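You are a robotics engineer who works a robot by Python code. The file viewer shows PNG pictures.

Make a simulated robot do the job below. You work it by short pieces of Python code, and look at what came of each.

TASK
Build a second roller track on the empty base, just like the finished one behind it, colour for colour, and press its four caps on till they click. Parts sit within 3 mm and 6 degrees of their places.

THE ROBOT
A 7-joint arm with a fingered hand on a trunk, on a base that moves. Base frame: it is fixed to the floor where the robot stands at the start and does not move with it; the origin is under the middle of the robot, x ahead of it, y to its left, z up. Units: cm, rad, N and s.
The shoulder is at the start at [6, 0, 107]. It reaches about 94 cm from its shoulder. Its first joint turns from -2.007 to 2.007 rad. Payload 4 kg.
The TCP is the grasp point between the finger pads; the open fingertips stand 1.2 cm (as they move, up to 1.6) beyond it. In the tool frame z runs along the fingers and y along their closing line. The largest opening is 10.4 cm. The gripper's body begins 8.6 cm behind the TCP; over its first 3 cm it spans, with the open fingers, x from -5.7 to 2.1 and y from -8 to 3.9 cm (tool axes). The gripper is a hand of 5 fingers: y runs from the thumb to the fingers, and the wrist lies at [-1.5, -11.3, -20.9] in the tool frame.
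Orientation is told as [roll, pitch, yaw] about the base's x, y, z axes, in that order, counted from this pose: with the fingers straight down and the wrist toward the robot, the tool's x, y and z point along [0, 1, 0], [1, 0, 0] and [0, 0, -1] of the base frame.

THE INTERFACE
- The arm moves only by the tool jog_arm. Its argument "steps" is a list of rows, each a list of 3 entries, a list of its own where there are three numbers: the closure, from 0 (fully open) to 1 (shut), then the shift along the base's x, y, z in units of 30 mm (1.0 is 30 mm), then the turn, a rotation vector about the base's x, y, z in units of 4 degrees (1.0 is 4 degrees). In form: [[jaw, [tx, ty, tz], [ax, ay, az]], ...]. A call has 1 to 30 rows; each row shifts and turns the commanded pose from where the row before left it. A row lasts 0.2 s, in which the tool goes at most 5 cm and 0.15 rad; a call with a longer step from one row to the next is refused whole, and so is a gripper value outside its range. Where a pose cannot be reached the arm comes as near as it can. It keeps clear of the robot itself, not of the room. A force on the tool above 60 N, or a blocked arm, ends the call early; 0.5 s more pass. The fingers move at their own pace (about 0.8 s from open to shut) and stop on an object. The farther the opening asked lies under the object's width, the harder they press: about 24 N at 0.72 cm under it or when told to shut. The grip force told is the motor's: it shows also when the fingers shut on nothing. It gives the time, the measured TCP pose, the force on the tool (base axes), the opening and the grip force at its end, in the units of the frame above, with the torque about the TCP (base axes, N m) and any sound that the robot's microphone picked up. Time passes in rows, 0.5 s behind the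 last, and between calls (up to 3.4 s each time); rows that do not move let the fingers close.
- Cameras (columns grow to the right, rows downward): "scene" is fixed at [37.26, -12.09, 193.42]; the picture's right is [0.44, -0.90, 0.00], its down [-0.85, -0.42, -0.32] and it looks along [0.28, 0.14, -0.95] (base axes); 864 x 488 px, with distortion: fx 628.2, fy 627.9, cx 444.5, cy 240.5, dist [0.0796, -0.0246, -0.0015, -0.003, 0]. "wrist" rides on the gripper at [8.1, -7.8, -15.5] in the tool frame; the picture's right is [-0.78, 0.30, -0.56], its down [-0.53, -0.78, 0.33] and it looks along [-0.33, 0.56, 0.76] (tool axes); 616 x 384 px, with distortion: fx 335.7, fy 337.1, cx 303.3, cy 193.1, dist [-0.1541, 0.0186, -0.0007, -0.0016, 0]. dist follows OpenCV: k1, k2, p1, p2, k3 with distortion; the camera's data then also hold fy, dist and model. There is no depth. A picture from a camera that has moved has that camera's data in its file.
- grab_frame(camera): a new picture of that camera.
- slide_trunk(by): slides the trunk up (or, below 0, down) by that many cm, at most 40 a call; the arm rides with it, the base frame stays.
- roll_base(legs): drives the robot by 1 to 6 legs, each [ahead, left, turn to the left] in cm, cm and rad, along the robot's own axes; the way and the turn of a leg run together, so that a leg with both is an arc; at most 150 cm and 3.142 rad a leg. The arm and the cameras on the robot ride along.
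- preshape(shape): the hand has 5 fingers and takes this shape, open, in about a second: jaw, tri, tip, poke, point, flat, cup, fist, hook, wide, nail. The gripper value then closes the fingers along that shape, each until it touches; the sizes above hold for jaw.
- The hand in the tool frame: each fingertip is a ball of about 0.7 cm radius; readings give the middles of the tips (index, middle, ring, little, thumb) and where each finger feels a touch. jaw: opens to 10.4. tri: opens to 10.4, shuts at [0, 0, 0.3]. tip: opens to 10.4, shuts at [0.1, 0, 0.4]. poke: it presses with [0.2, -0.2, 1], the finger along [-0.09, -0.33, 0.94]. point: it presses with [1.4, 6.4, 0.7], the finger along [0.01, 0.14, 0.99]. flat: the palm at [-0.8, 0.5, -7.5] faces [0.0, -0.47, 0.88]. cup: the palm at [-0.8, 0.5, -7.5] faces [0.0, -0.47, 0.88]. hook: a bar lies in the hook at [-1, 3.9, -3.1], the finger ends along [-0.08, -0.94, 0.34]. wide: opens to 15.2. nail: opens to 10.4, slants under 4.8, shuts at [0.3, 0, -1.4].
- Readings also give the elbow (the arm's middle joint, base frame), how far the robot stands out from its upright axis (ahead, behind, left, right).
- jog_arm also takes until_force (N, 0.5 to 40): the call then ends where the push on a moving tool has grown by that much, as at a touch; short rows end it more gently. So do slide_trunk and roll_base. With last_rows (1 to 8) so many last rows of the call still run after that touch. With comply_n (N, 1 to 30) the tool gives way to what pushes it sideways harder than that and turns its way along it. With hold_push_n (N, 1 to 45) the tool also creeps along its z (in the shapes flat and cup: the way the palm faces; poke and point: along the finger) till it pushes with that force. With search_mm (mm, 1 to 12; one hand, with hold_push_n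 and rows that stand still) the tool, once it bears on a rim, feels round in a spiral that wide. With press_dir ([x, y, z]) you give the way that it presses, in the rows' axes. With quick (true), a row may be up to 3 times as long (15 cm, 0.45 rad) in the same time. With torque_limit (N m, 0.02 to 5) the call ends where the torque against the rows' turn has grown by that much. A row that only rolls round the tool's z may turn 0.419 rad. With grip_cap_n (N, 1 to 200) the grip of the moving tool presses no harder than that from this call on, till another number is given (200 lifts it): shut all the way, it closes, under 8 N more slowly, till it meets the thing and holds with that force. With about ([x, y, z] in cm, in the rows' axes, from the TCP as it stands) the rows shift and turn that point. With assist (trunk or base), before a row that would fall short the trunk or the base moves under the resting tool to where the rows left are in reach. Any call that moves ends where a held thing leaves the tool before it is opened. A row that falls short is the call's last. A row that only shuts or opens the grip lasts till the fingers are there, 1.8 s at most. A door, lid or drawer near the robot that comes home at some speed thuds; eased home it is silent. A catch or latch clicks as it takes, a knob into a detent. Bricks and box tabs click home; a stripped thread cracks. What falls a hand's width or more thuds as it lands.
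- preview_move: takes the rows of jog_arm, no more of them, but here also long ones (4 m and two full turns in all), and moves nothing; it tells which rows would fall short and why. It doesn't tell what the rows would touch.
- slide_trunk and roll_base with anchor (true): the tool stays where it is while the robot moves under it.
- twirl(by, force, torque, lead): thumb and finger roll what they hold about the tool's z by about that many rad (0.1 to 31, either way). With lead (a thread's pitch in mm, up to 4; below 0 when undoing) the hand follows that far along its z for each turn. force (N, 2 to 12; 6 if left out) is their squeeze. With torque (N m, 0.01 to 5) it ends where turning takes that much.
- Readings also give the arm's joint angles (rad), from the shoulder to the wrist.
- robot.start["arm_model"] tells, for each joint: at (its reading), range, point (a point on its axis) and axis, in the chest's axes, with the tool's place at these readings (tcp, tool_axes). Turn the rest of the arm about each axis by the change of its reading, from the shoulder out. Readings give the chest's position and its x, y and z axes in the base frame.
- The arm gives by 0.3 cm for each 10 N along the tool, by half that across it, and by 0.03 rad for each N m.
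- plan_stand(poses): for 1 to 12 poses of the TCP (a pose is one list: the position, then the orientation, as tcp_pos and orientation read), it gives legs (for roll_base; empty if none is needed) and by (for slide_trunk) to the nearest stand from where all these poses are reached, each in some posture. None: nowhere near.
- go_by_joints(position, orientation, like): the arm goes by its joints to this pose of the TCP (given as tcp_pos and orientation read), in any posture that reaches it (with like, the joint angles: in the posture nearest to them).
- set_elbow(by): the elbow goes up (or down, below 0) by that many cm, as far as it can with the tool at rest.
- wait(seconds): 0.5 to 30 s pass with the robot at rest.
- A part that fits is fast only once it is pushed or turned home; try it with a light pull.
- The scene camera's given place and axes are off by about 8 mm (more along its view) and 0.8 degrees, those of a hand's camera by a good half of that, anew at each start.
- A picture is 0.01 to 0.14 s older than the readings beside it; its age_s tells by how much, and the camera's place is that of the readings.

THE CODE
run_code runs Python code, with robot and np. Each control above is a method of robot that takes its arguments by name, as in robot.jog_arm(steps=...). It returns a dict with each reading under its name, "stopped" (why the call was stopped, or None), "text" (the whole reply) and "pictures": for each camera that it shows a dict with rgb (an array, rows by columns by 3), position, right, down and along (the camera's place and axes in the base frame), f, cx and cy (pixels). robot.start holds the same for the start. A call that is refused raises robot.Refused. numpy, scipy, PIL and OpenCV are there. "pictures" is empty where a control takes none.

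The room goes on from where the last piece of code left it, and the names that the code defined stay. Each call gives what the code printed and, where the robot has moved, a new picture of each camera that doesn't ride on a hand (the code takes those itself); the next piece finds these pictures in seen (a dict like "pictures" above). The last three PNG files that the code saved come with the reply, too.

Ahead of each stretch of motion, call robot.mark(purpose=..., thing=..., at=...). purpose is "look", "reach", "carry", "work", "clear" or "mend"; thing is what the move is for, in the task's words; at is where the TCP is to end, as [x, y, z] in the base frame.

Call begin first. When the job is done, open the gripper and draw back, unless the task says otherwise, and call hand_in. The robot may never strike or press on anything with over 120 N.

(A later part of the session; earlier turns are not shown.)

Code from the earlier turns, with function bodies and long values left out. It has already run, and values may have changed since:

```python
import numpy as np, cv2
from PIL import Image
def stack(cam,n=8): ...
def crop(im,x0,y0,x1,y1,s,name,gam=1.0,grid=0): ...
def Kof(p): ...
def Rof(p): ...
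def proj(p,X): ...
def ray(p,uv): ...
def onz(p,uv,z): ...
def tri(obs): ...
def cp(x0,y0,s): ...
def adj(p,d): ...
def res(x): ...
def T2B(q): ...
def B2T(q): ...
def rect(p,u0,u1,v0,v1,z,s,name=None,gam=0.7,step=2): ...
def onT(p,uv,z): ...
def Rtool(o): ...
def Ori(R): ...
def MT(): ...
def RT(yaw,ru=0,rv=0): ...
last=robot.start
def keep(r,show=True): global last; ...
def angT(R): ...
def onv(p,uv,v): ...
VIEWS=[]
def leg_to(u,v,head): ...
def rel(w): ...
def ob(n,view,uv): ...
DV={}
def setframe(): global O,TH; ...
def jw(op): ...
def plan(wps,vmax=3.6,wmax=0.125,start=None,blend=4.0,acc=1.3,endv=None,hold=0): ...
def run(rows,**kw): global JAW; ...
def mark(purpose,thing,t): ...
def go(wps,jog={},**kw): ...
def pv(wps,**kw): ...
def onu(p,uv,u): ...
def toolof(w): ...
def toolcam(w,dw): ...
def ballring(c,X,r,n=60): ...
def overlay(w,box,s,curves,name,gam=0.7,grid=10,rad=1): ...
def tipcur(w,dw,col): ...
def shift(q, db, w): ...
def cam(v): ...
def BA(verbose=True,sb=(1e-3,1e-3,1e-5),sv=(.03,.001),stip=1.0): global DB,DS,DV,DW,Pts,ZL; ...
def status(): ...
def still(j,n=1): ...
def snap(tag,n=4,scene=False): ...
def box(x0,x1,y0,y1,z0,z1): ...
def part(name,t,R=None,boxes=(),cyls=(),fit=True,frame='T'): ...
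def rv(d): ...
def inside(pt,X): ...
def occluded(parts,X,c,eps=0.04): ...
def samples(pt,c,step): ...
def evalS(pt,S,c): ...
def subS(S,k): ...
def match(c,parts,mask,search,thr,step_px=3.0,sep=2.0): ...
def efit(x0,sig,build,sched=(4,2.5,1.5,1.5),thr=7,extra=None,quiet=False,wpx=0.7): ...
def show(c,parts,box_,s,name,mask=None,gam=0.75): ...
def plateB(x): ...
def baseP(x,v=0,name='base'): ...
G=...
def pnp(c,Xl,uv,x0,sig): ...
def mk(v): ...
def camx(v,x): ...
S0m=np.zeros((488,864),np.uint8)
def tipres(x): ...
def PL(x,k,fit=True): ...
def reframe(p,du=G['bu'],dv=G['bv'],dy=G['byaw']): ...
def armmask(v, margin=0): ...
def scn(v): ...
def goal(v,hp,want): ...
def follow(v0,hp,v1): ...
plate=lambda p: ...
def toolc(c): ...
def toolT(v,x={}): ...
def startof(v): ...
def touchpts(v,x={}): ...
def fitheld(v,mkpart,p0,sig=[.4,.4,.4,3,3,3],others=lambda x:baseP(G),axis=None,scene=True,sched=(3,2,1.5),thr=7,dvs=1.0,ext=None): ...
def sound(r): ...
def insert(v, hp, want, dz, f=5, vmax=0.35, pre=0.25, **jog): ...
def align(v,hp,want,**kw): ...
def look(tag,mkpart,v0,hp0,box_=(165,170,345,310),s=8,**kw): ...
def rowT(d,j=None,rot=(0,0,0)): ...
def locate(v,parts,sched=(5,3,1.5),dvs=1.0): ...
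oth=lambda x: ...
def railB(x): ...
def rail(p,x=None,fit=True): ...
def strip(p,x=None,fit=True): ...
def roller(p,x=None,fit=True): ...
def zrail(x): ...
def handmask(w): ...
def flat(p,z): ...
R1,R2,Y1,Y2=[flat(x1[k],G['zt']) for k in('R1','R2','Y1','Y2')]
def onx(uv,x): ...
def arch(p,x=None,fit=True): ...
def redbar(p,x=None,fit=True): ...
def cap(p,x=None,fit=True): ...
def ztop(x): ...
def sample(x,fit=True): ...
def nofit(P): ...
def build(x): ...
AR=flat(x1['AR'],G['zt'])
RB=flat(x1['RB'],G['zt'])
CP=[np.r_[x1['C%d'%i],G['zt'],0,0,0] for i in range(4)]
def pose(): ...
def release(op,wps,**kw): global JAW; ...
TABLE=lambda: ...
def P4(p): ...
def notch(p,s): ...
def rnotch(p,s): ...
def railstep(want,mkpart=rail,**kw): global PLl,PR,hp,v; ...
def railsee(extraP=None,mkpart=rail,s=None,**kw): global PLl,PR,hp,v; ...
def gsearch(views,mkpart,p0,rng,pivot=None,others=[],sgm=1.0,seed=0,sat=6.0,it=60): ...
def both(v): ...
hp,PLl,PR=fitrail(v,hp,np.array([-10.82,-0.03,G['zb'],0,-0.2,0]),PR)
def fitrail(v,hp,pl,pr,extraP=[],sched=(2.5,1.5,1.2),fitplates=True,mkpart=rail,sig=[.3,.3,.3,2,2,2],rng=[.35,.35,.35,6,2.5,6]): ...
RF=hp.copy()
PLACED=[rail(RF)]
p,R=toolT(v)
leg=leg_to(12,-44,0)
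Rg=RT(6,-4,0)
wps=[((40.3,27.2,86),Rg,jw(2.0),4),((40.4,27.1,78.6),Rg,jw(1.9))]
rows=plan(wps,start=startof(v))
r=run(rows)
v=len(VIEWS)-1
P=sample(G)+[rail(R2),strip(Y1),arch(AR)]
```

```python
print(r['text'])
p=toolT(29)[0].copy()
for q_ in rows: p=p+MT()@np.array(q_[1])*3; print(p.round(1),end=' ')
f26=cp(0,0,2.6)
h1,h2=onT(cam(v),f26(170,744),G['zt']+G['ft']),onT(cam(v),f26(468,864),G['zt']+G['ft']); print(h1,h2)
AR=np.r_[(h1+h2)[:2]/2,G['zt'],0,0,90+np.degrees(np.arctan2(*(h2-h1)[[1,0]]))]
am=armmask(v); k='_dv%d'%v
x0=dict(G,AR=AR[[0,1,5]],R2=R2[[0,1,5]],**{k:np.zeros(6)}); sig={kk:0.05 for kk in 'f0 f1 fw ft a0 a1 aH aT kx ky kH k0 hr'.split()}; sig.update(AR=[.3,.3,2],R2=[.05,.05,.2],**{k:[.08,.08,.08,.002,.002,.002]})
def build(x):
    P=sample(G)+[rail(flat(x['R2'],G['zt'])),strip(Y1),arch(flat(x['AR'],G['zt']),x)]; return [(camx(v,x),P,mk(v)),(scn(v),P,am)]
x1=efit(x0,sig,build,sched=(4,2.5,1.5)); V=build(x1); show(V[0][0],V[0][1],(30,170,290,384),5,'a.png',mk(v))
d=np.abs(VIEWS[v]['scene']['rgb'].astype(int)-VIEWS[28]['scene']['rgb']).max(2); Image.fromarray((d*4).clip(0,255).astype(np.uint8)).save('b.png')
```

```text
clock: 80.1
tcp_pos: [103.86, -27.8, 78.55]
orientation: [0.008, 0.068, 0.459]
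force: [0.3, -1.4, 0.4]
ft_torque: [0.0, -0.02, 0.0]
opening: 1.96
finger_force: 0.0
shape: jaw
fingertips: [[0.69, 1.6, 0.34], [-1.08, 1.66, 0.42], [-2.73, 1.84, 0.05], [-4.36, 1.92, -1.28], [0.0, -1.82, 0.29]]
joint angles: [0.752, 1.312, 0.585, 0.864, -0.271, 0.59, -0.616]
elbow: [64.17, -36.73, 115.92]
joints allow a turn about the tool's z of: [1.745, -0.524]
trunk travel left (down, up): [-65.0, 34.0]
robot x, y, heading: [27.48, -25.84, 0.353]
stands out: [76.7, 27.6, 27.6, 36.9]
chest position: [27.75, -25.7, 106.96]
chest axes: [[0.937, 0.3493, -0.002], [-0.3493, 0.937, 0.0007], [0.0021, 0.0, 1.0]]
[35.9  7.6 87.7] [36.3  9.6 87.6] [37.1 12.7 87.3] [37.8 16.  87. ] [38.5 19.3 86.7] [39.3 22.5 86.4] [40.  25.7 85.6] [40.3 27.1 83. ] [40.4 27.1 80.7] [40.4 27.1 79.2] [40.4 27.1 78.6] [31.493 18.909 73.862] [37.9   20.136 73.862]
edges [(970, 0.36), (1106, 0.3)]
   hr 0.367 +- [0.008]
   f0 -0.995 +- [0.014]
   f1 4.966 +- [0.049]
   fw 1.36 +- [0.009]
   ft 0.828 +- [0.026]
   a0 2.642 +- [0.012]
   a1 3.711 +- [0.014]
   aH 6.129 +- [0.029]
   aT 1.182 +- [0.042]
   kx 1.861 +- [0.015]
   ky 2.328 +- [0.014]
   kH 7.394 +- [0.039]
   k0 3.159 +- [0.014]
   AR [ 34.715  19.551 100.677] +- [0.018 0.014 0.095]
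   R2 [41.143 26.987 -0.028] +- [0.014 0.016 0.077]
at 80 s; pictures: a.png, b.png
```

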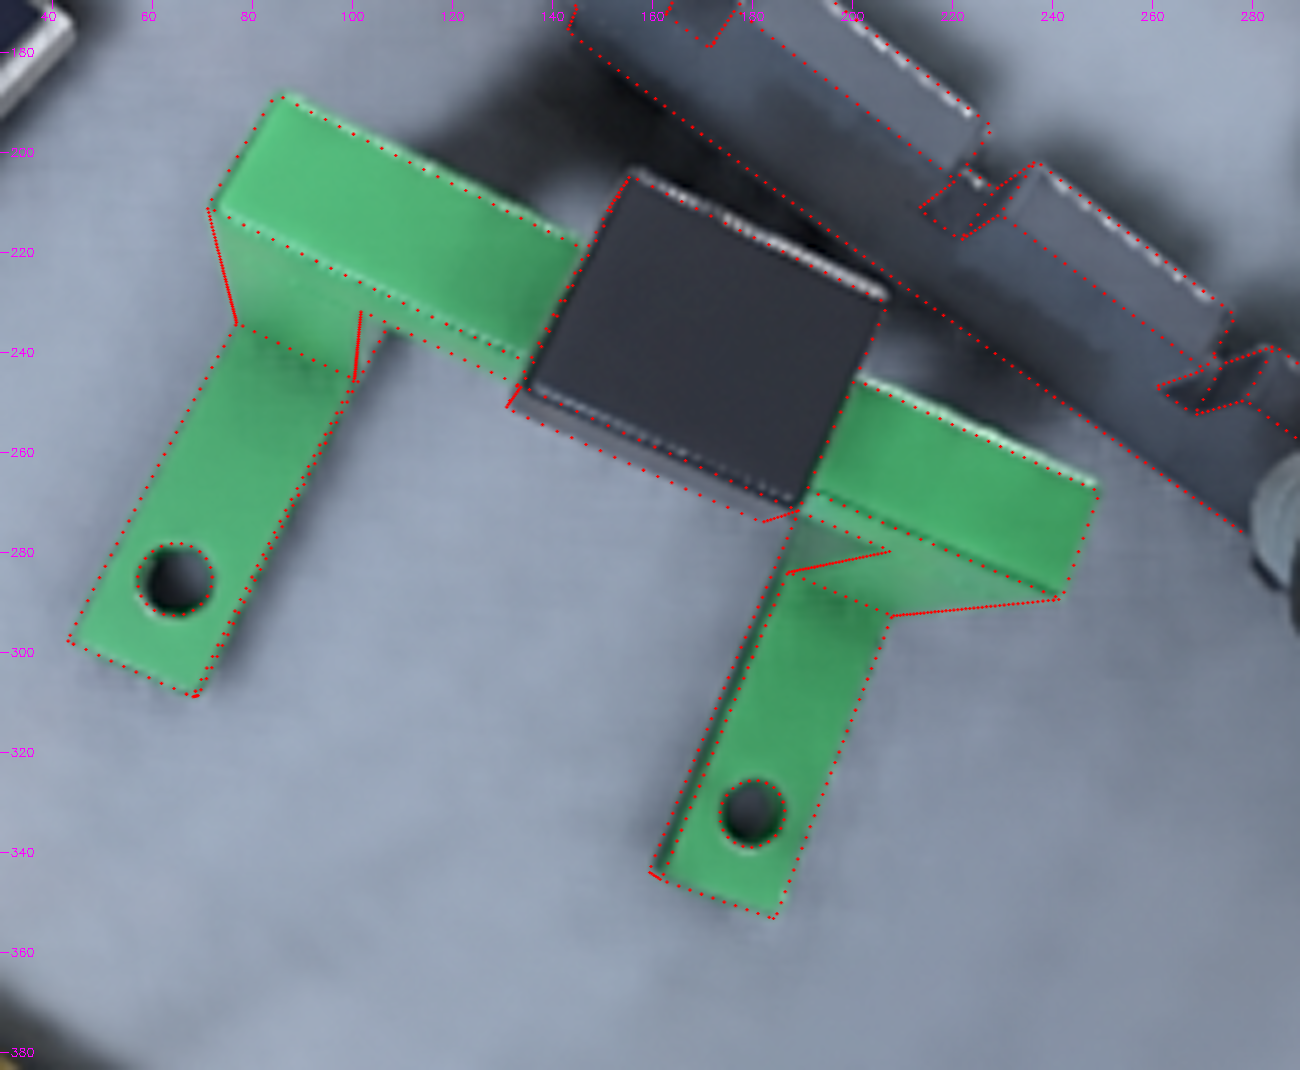

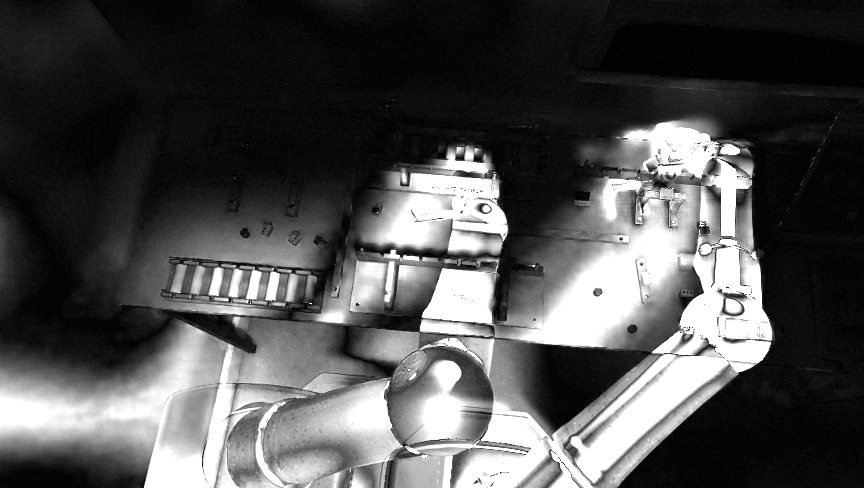

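```python
for kk in 'f0 f1 fw ft a0 a1 aH aT kx ky kH k0 hr'.split(): G[kk]=x1[kk]
AR=flat(x1['AR'],G['zt']); R2=flat(x1['R2'],G['zt']); DV[v]=x1[k]; print(toolT(v)[0])
tgt=(40.65,R2[1]-0.02,75.25); mark('reach','grey rail',tgt)
r=run(plan([(tgt,RT(6,0,0),jw(1.8))],start=startof(v),vmax=1.2,acc=0.7),until_force=5)
if not r['stopped']:
    r=run(still(1.0)); print(r['fingertips'])
w=snap('r2grip',4,True); v=len(VIEWS)-1
crop(w,0,0,616,384,2,'a.png',0.7,40)
```

```text
[40.297 27.12  78.55 ]
t 82.2 T [40.87 26.85 75.1 ] ang [ 5.99  0.05 -0.15] F [0.1 0.1 0.2] Tq [ 0.01  0.01 -0.04] open 1.96 grip 0.1 stop None {}
t 84.0 T [40.93 26.83 75.11] ang [ 5.89  0.1  -0.13] F [0.  0.  0.6] Tq [ 0.02 -0.02  0.  ] open 0.27 grip 24.2 stop None {'mean force': [0.16, 0.11, 0.03], 'touch': [[0.92, 0.66, 0.38], [-1.01, 0.22, 0.25], [-2.61, -0.11, -0.03], None, [0.29, -0.27, 0.29]]}
[[0.79, 1.15, 0.41], [-1.16, 0.61, 0.38], [-2.69, 0.4, -0.04], [-4.3, 0.66, -1.22], [0.36, -0.81, 0.33]]
view 31
at 84 s; pictures: scene, a.png
```

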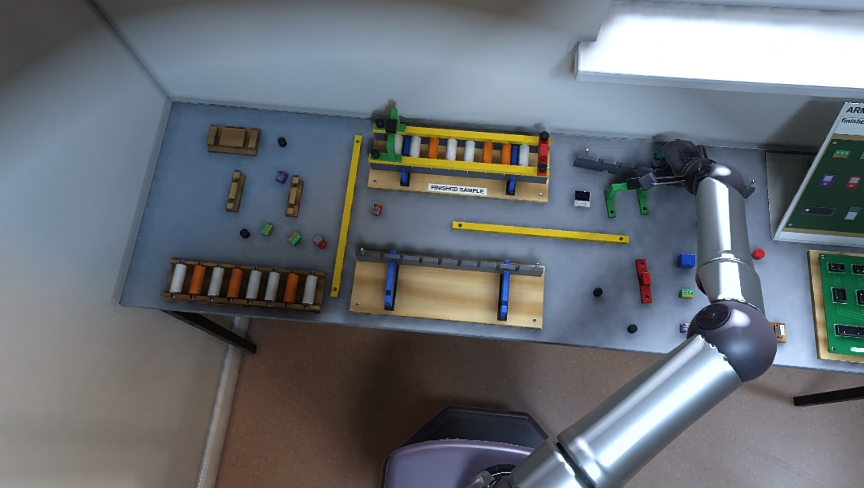

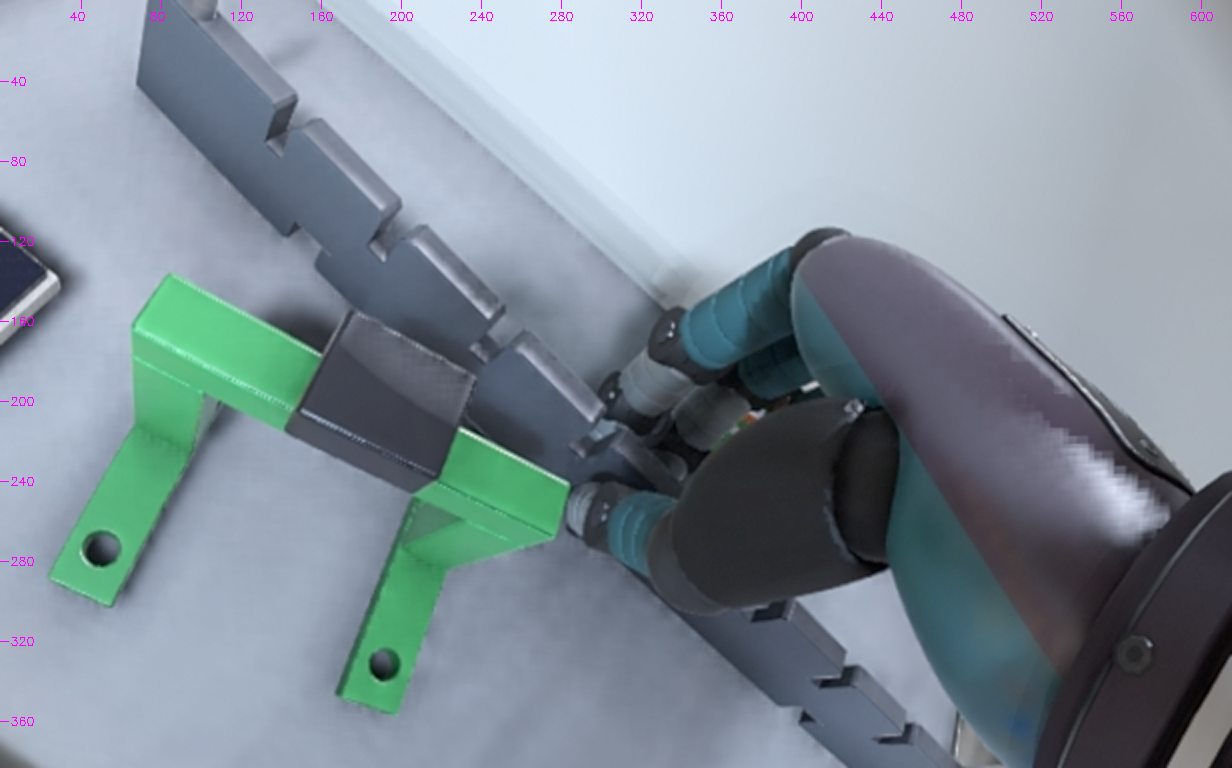

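```python
stat=sample(G)+[strip(Y1),arch(AR)]
locate(v,stat)
h0=gsearch(both(v),rail,R2+[0,0,0,-5,0,-6],[.4,.4,.4,12,2.5,4],pivot=toolT(v)[0]-[0,0,0.2],others=stat)
hp,V=fitheld(v,rail,h0,others=lambda x:stat,sched=(2.5,1.5)); show(V[0][0],V[0][1],(0,0,520,384),3,'a.png',mk(v))
t,R=goal(v,hp,np.array([0,-3.25,81,0,0,0])); print(t,angT(R))
```

```text
edges [(524, 0.5)]
  dv [-0.14  -0.061 -0.073 -4.967 -1.283  0.529] tool [40.726 26.92  75.191]
search -0.688 from -0.485 [-0.24 -0.15 -0.    2.1   0.13 -1.02]
edges [(631, 0.67), (1108, 0.29)]
   hp [40.955 26.9   72.999 -3.234  0.013 -7.333] +- [0.012 0.013 0.029 0.176 0.122 0.089]
  dv [-0.006 -0.013  0.067 -0.048 -0.607  0.58 ] touch [] tool [40.938 26.94  75.119]
[-0.015 -3.332 83.119] [13.21   3.38   0.071]
at 84 s; pictures: a.png
```

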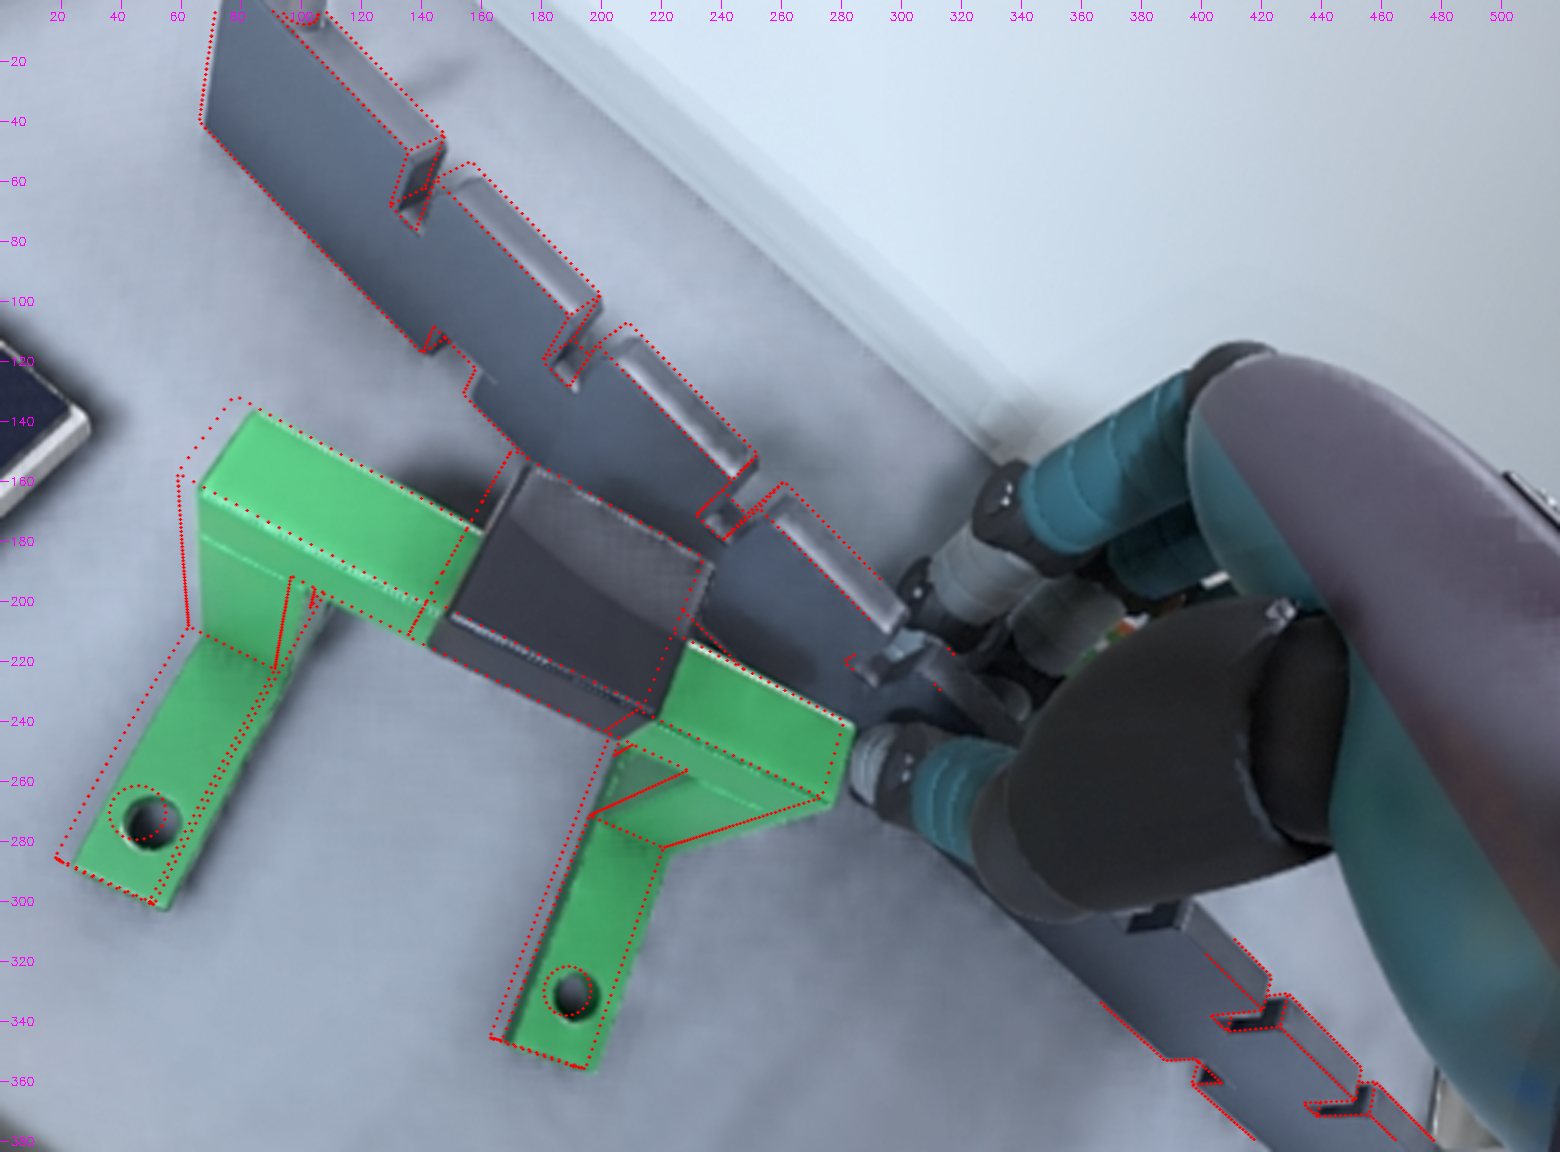

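```python
mark('carry','grey rail',(0,-3.4,79.5))
p=toolT(v)[0]
wps=[((p[0],p[1],85),RT(7,0,0),None,2.5),((34,10,88.3),RT(10,2,0),None,8),((-0.1,-3.4,88.3),RT(12,3,0),None,3.5),((-0.1,-3.4,83.2),RT(12,3,0),None)]
rows=plan(wps,vmax=3.2); print(len(rows),robot.preview_move(steps=rows)['text'][:200])
r=run(rows); print(r['fingertips'],r['joint angles'])
snap('r2over',5,True); v0=v; v=len(VIEWS)-1
hp,PLl,PR=fitrail(v,follow(v0,hp,v),PLl,PR,PLACED,rng=[.5,.5,.5,8,4,8])
print('plate notches',notch(PLl,-1),notch(PR,-1),'rail notches',rnotch(hp,-1),rnotch(hp,1))
show(VV[0][0],VV[0][1],(0,0,520,384),3,'a.png',mk(v),0.6)
```

```text
24 every row is in reach
fingertips at the last pose, as now bent (base frame): [[61.8, 1.0, 83.0], [62.5, -0.8, 83.1], [63.1, -2.3, 83.4], [64.0, -3.6, 84.7], [60.5, -0.4, 83.0]]
t 90.1 T [-0.16 -3.19 83.44] ang [11.89  2.9  -0.18] F [-0.8  0.3 -1.6] Tq [-0.04 -0.01  0.03] open 0.26 grip 23.8 stop None {'touch': [[0.62, 0.7, 0.33], [-0.97, 0.24, 0.36], [-2.54, -0.17, -0.15], None, [-0.17, -0.29, 0.27]]}
[[0.48, 1.12, 0.38], [-1.07, 0.75, 0.3], [-2.66, 0.38, -0.13], [-4.3, 0.66, -1.22], [0.02, -0.77, 0.29]] [0.084, 0.541, 0.463, 2.429, 0.508, -0.559, -0.513]
view 32
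edges [(1289, 0.29)]
  dv [-0.04  -0.01  -0.04   0.493  2.073  0.434] tool [-0.337 -3.199 83.47 ]
search -0.712 from -0.511 [ 0.27  0.02 -0.03  1.12  0.38 -0.5 ]
search -0.738 from -0.728 [ 0.02  0.06 -0.   -0.   -0.72  0.05]
search -0.77 from -0.761 [ 0.01  0.06  0.   -0.01  0.41  0.15]
edges [(1889, 0.3), (1194, 0.3)]
   hp [ 0.01  -3.018 81.375  1.031  0.215 -1.847] +- [0.008 0.008 0.013 0.109 0.056 0.04 ]
   pl [-10.807   0.073  -0.302  -0.089] +- [0.026 0.015 0.278 0.159]
   pr [10.804  0.061  0.316  0.372] +- [0.036 0.016 0.469 0.328]
  dv [-0.038 -0.009 -0.042  0.462  2.111  0.455] tool [-0.337 -3.2   83.472]
plate notches [-10.84   -3.226  79.617] [10.856 -3.237 79.617] rail notches [-10.788  -2.671  81.418] [10.808 -3.366 81.331]
at 90 s; pictures: scene, a.png
```

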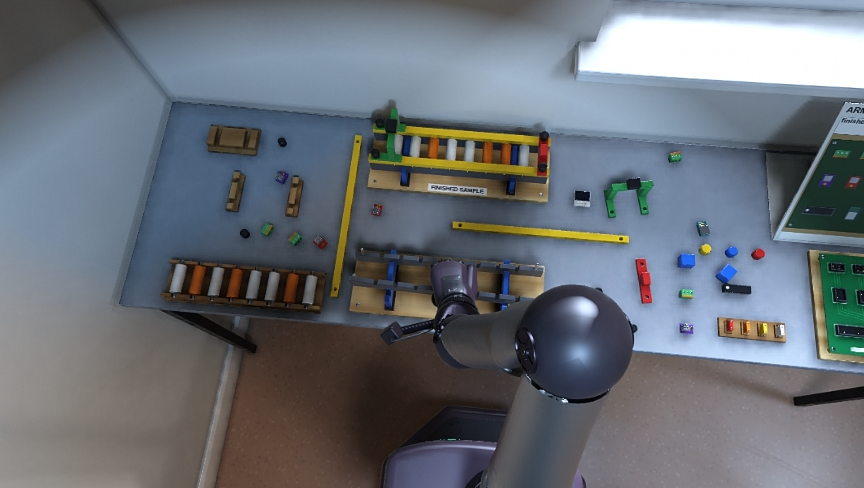

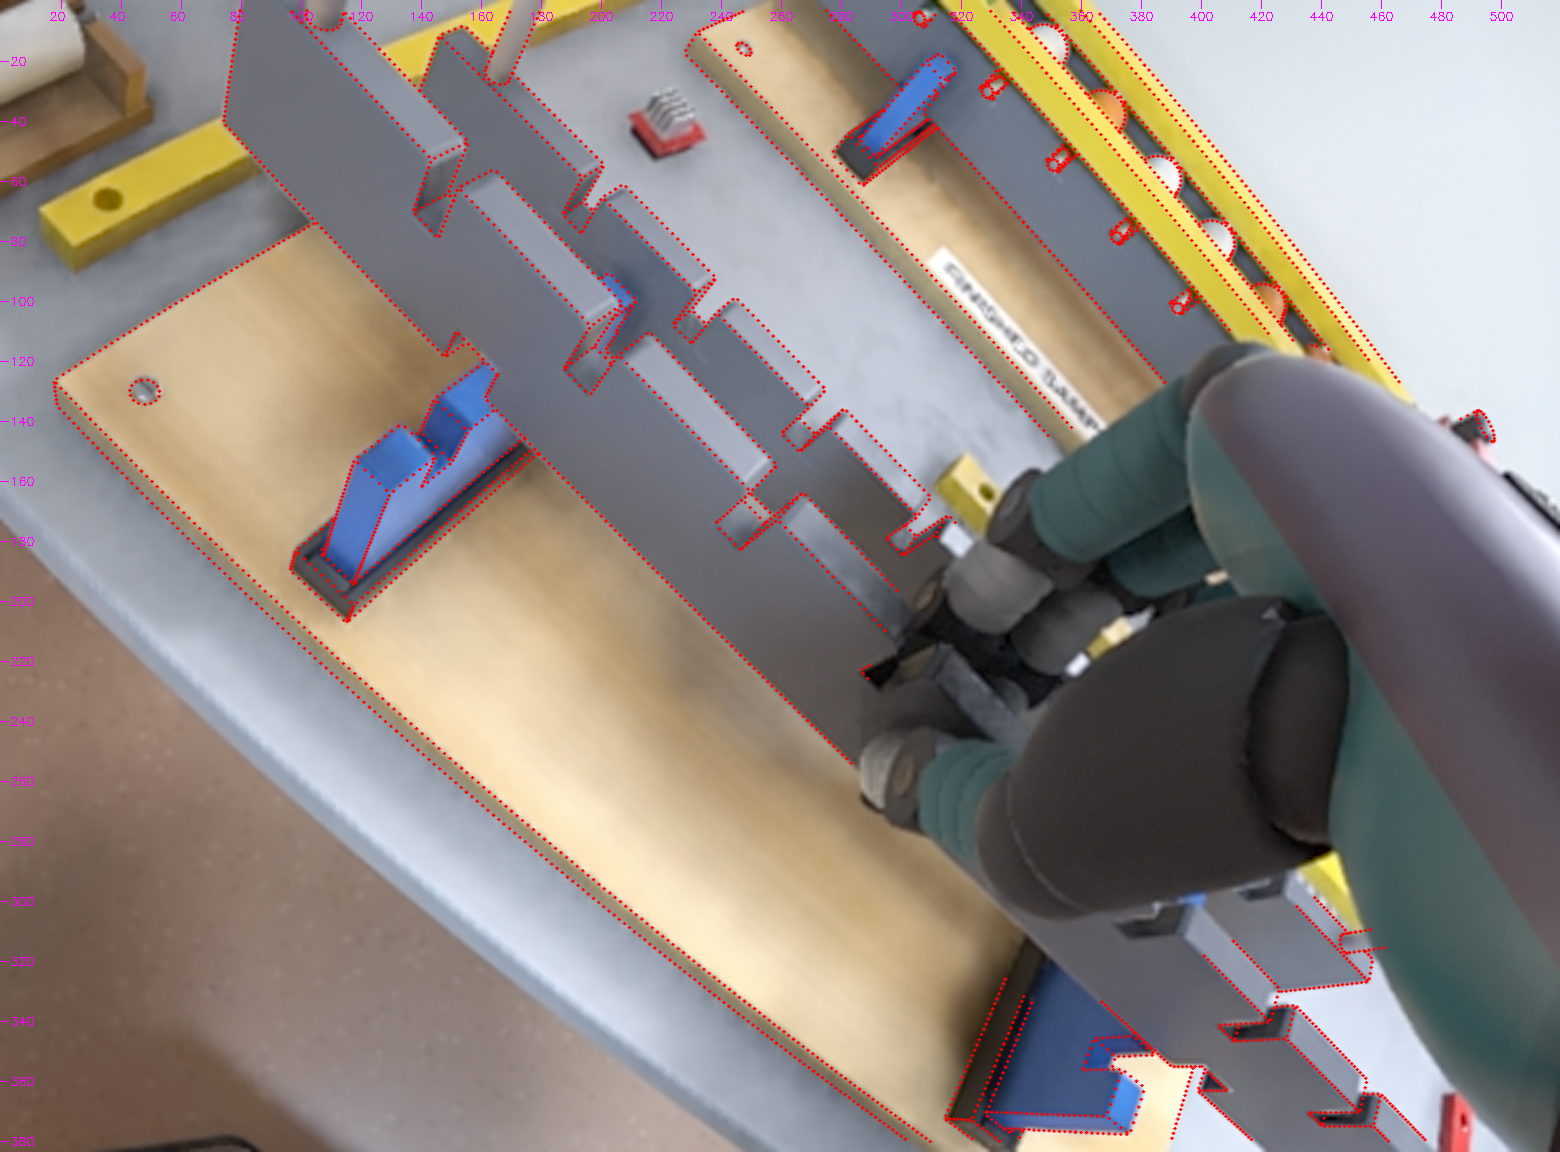

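```python
railstep([0.0,-3.23,79.75,0,0,-0.02],wmax=0.016,vmax=0.7); print(last['fingertips'])
```

```text
t 91.3 T [-0.1  -3.46 81.75] ang [13.77  1.99 -0.34] F [-0.9  0.  -1.9] Tq [-0.05  0.02  0.  ] open 0.29 grip 24.1 stop None {'touch': [[0.51, 0.68, 0.31], [-0.86, 0.29, 0.42], [-2.62, -0.09, -0.13], None, [-0.07, -0.29, 0.26]]}
view 33
edges [(1338, 0.3)]
  dv [-0.025 -0.014 -0.038 -1.488  2.021  0.385] tool [-0.286 -3.405 81.844]
search -0.71 from -0.569 [-0.1  -0.02 -0.03  0.12  0.13  0.66]
search -0.729 from -0.723 [ 0.01  0.03 -0.   -0.   -0.6   0.17]
search -0.77 from -0.761 [-0.    0.05  0.   -0.    0.46  0.21]
edges [(1940, 0.31), (1189, 0.3)]
   hp [ 0.04  -3.237 79.744  0.456  0.031  0.637] +- [0.008 0.008 0.013 0.102 0.058 0.04 ]
   pl [-10.819   0.089  -0.179  -0.062] +- [0.025 0.019 0.279 0.136]
   pr [10.796  0.052  0.523  0.301] +- [0.035 0.016 0.472 0.322]
  dv [-0.02  -0.008 -0.041 -1.676  2.176  0.461] tool [-0.283 -3.407 81.846]
plate notches [-10.84   -3.21   79.617] [10.864 -3.247 79.617] rail notches [-10.763  -3.357  79.75 ] [10.843 -3.117 79.739]
[[0.52, 1.03, 0.31], [-0.99, 0.74, 0.44], [-2.68, 0.41, -0.02], [-4.3, 0.66, -1.22], [0.02, -0.77, 0.29]]
at 91 s; pictures: scene, a.png
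```

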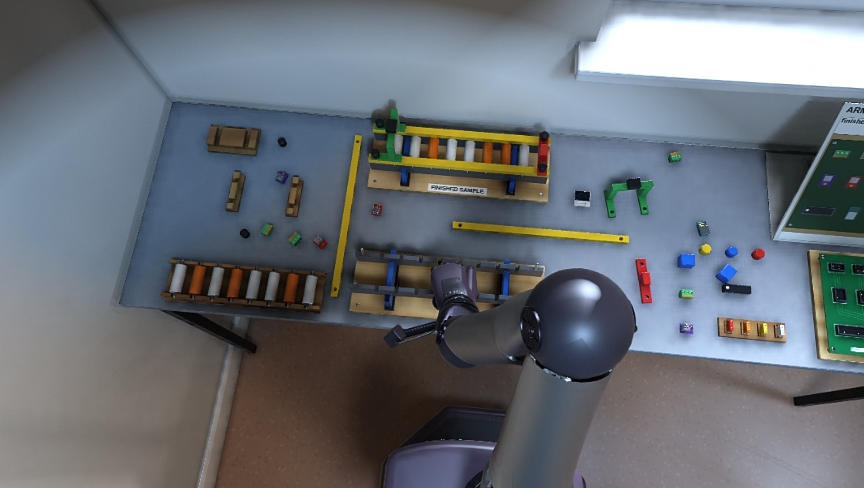

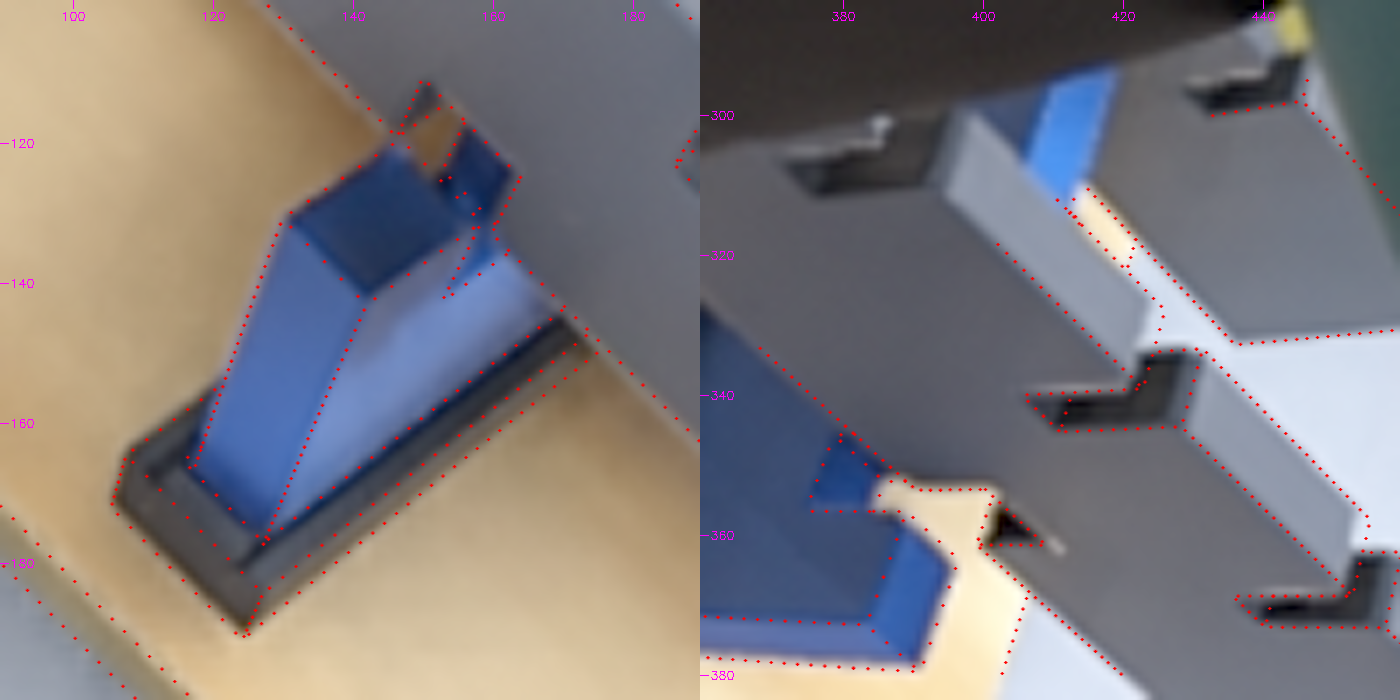

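```python
rows=[rowT((-0.05,0.0,0),rot=(-0.3,0,-0.7)),rowT((0,0,-0.08)),rowT((0,0,-0.14)),rowT((0,0,-0.18))]+[rowT((0,0,-0.22))]*4+[rowT((0,0,-0.26))]*5
r=run(rows,until_force=6); print(r['fingertips'],sound(r)); railsee()
```

```text
t 94.3 T [-0.25 -3.55 79.33] ang [13.35  1.59 -0.43] F [-0.4  0.   4.9] Tq [ 0.   -0.02 -0.03] open 0.32 grip 23.4 stop None {'touch': [[0.6, 0.71, 0.31], [-0.83, 0.3, 0.34], [-2.6, -0.13, -0.03], None, [-0.08, -0.26, 0.3]]}
[[0.52, 1.03, 0.31], [-0.99, 0.74, 0.44], [-2.71, 0.34, -0.14], [-4.3, 0.66, -1.22], [0.02, -0.77, 0.29]] []
view 34
edges [(1449, 0.35)]
  dv [ 0.113 -0.077 -0.081  0.568  3.523 -0.219] tool [-0.393 -3.474 79.485]
search -0.718 from -0.643 [-0.02  0.02  0.1  -0.38  0.19 -0.13]
search -0.737 from -0.725 [-0.02  0.02 -0.   -0.   -0.39  0.01]
search -0.799 from -0.782 [ 0.01  0.06  0.   -0.    1.03  0.06]
edges [(2001, 0.36), (1176, 0.32)]
   hp [-0.048 -3.339 77.414 -0.095  0.056  0.031] +- [0.008 0.009 0.013 0.117 0.06  0.043]
   pl [-10.827   0.037  -0.261  -0.029] +- [0.021 0.019 0.233 0.119]
   pr [10.828  0.08   1.076  0.334] +- [0.035 0.017 0.405 0.299]
  dv [ 0.12  -0.071 -0.084  0.348  3.761 -0.21 ] tool [-0.391 -3.475 79.487]
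plate notches [-10.854  -3.261  79.617] [10.95  -3.218 79.616] rail notches [-10.851  -3.345  77.425] [10.756 -3.334 77.403]
at 94 s; pictures: scene, a.png
```

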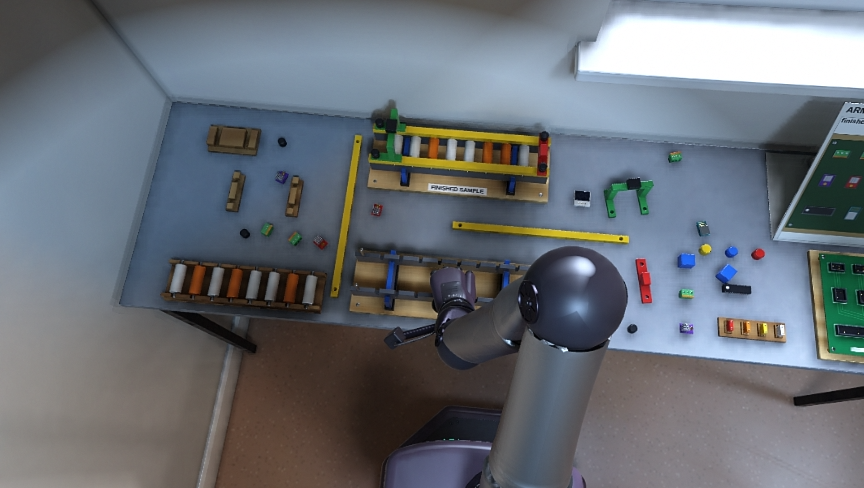

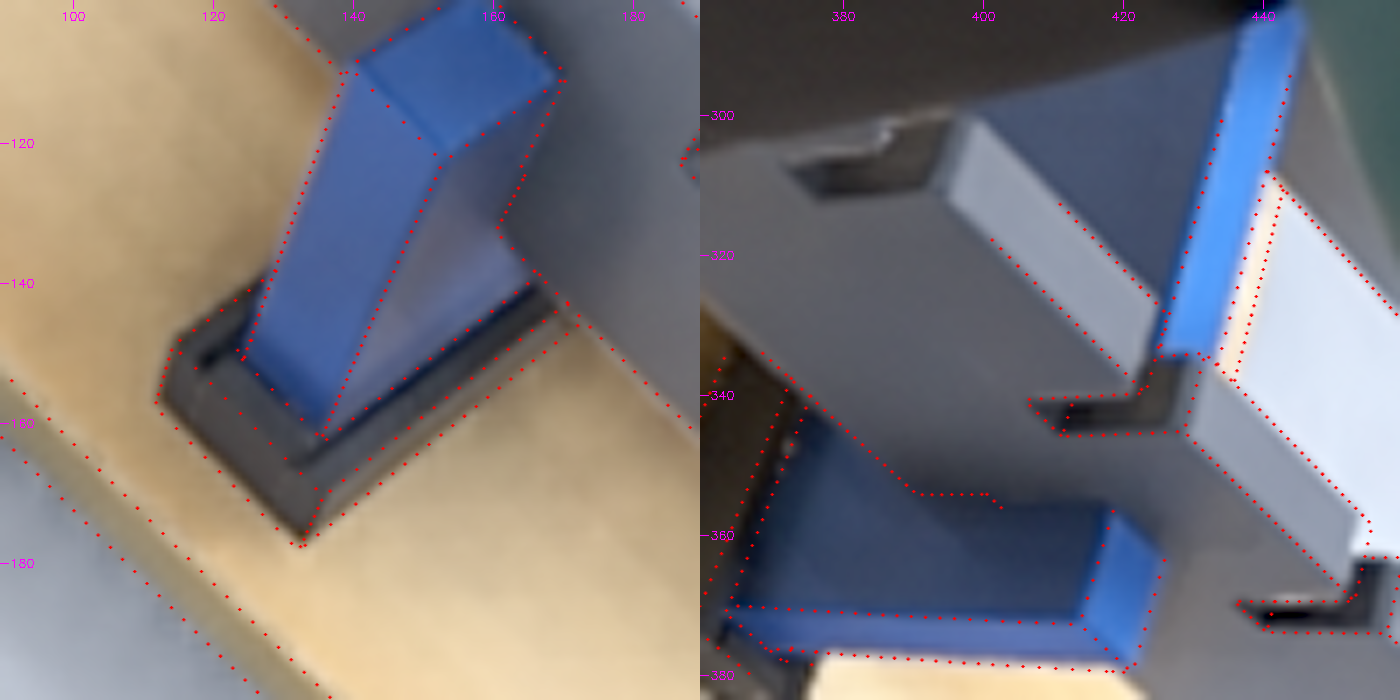

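```python
RN=hp.copy(); PLACED=[rail(RF),rail(RN)]
def colour(c,X):
    uv=proj(c,T2B(X))[0]; return c['rgb'][int(uv[1])-2:int(uv[1])+3,int(uv[0]):int(uv[0])+2].reshape(-1,3).mean(0).round()
zax=zrail(G)+G['rH']-G['td']+G['ar']; print('axle z',zax)
print('sample',[('O' if (lambda c:c[0]>1.8*c[2])(colour(cam('S'),[(i-3.5)*3.6+0.4,G['sv'],zax+0.9])) else 'W') for i in range(8)])
G.update(ku=-38.55,kv=-3.05,kz=75.3,kp=3.6)
def rackrollers(x,idx=range(8)): return [roller([x['ku']+(i-3.5)*x['kp'],x['kv'],x['kz'],0,0,0],x) for i in idx]
print('rack',[('O' if (lambda c:c[0]>1.8*c[2])(colour(cam('S'),[G['ku']+(i-3.5)*3.6,G['kv'],76.2])) else 'W') for i in range(8)])
def build(x):
    P=rackrollers(x); return [(cam('S'),P,S0m)]+[(cam(k),P,mk(k)) for k in(1,5,13)]
x1=efit(dict(G),dict(ku=.4,kv=.4,kz=.5,kp=.03,rl=.1,al=.2,ar=.03),build,sched=(5,3,1.5))
V=build(x1); show(V[0][0],V[0][1],(155,245,335,325),8,'a.png'); i1=show(V[1][0],V[1][1],(0,310,80,384),8,None); i2=show(V[3][0],V[3][1],(255,0,345,74),8,None); Image.fromarray(np.hstack([i1,i2])).save('b.png')
for n,uv,x_ in [('ring PIP',(383,212),-2.6),('idx tip',(305,213),0.62),('DIP',(314,190),0.62),('PIP',(342,163),0.62)]: print(n,onx(uv,x_)[0].round(1))
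```

```text
axle z 80.04765310072051
sample ['W', 'W', 'O', 'W', 'W', 'O', 'O', 'W']
rack ['W', 'O', 'W', 'O', 'W', 'W', 'O', 'W']
edges [(267, 0.38), (34, 0.25), (33, 0.38), (129, 0.28)]
   rl 5.399 +- [0.021]
   ar 0.164 +- [0.02]
   al 7.455 +- [0.025]
   ku -38.941 +- [0.015]
   kv -3.03 +- [0.008]
   kz 75.081 +- [0.02]
   kp 3.6 +- [0.004]
ring PIP [-2.6  2.9 -2.7]
idx tip [0.6 1.8 0.2]
DIP [0.6 3.5 0.1]
PIP [ 0.6  4.5 -2.1]
at 94 s; pictures: a.png, b.png
```

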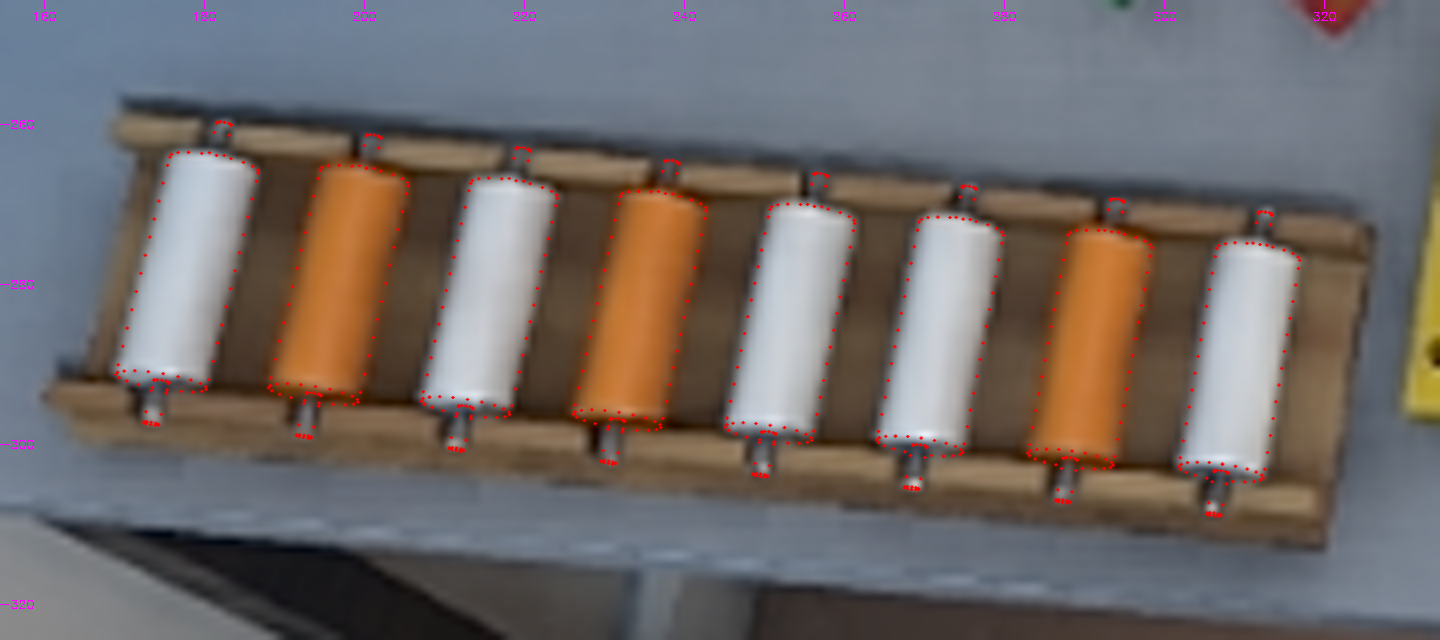

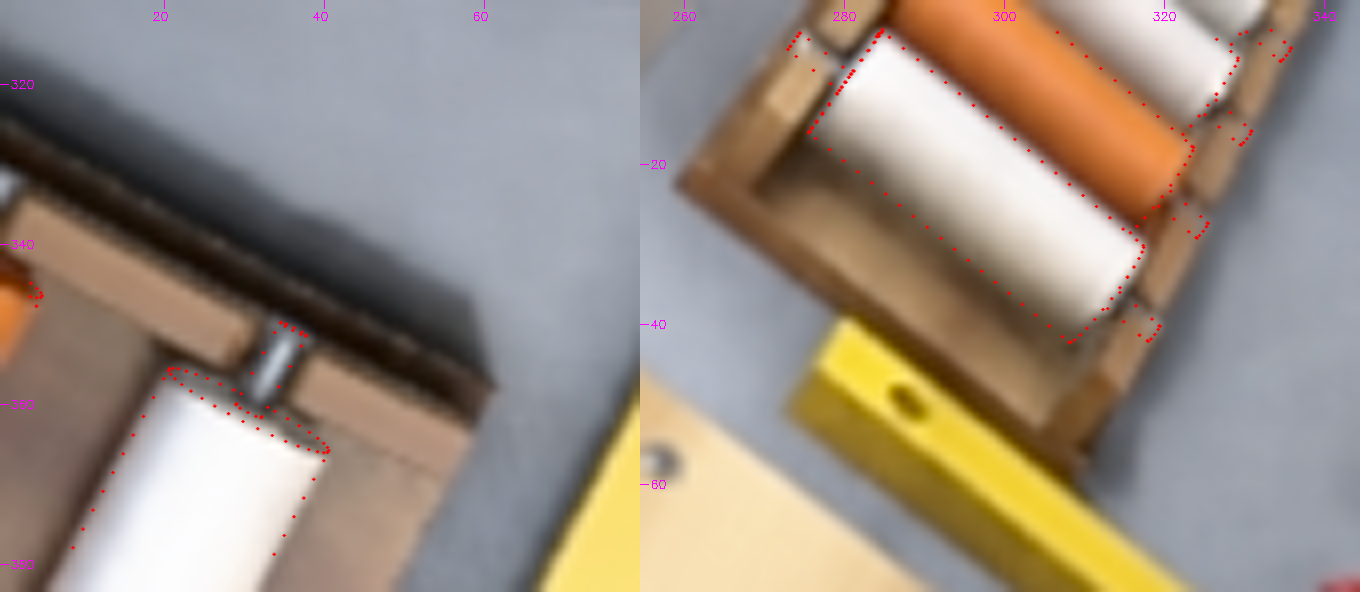

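```python
for kk in('ku','kv','kz','kp'): G[kk]=x1[kk]
G.update(rl=5.4,al=7.5,ar=0.2,rR=0.99)
mark('clear','grey rail',(-0.4,-3.4,86.5))
p,R=toolT(v)
rows=release(2.3,[((p[0],p[1],84),MT().T@R,None,2.5),((-4,-2.5,87),RT(30),None)],start=startof(v),vmax=3)
r=run(rows)
snap('r2done',4,True); v=len(VIEWS)-1
def rgrip(c,yaw=90,tilt=10,dy=0.15,dz=0.6):
    # TCP pose that puts a roller's centre at tool (0,-dy,dz)
    R=RT(yaw,0,tilt); return np.array(c,float)-MT()@R@np.array([0,-dy,dz]),R
def rackpos(i): return np.array([G['ku']+(i-3.5)*G['kp'],G['kv'],G['kz']])
t,R=rgrip(rackpos(7),tilt=10,dy=0.05); print(t, MT()@R)
mark('reach','white roller',t)
keep(robot.preshape(shape='tri')); JAW=0
wps=[((-24,-3,87.5),RT(85,0,6),jw(3.2),4),(t+[0,0,3.2],R,jw(2.7))]
pv(wps); r=go(wps); print(r['fingertips'],r['joint angles'])
snap('ro1above',5,True); v=len(VIEWS)-1
P=rackrollers(G)+[strip(Y2)]+baseP(G)+PLACED
locate(v,P); show(cam(v),P,(0,0,616,384),2.6,'a.png',mk(v))
```

```text
t 97.8 T [-3.8  -2.45 86.66] ang [29.57  0.11 -0.16] F [ 0.4 -0.5  0. ] Tq [-0.01  0.    0.03] open 2.36 grip 0.0 stop None {}
view 35
[-26.286  -3.03   75.681] [[ 0.    -0.985 -0.174]
 [-1.    -0.     0.   ]
 [-0.     0.174 -0.985]]
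t 98.8 T [-3.81 -2.45 86.66] ang [29.57  0.13 -0.05] F [ 0.2  0.5 -0.3] Tq [ 0.03 -0.03  0.01] open 9.75 grip 0.1 stop None {}
13 every row is in reach
t 102.3 T [-26.37  -3.17  78.88] ang [90.33 -0.14 10.14] F [-1.   0.5 -0.5] Tq [-0.01  0.01 -0.03] open 2.58 grip 0.1 stop None {}
[[0.93, 2.12, 0.45], [-0.89, 2.0, 0.32], [-2.5, -0.68, -5.57], [-3.68, -0.84, -6.29], [-0.01, -2.22, 0.33]] [0.112, 1.206, 0.92, 1.777, -0.312, 0.127, -1.045]
view 36
edges [(590, 0.54)]
  dv [ 0.111 -0.014 -0.049 -0.319 -0.006 -0.032] tool [-26.465  -3.127  78.95 ]
at 102 s; pictures: scene, a.png
```

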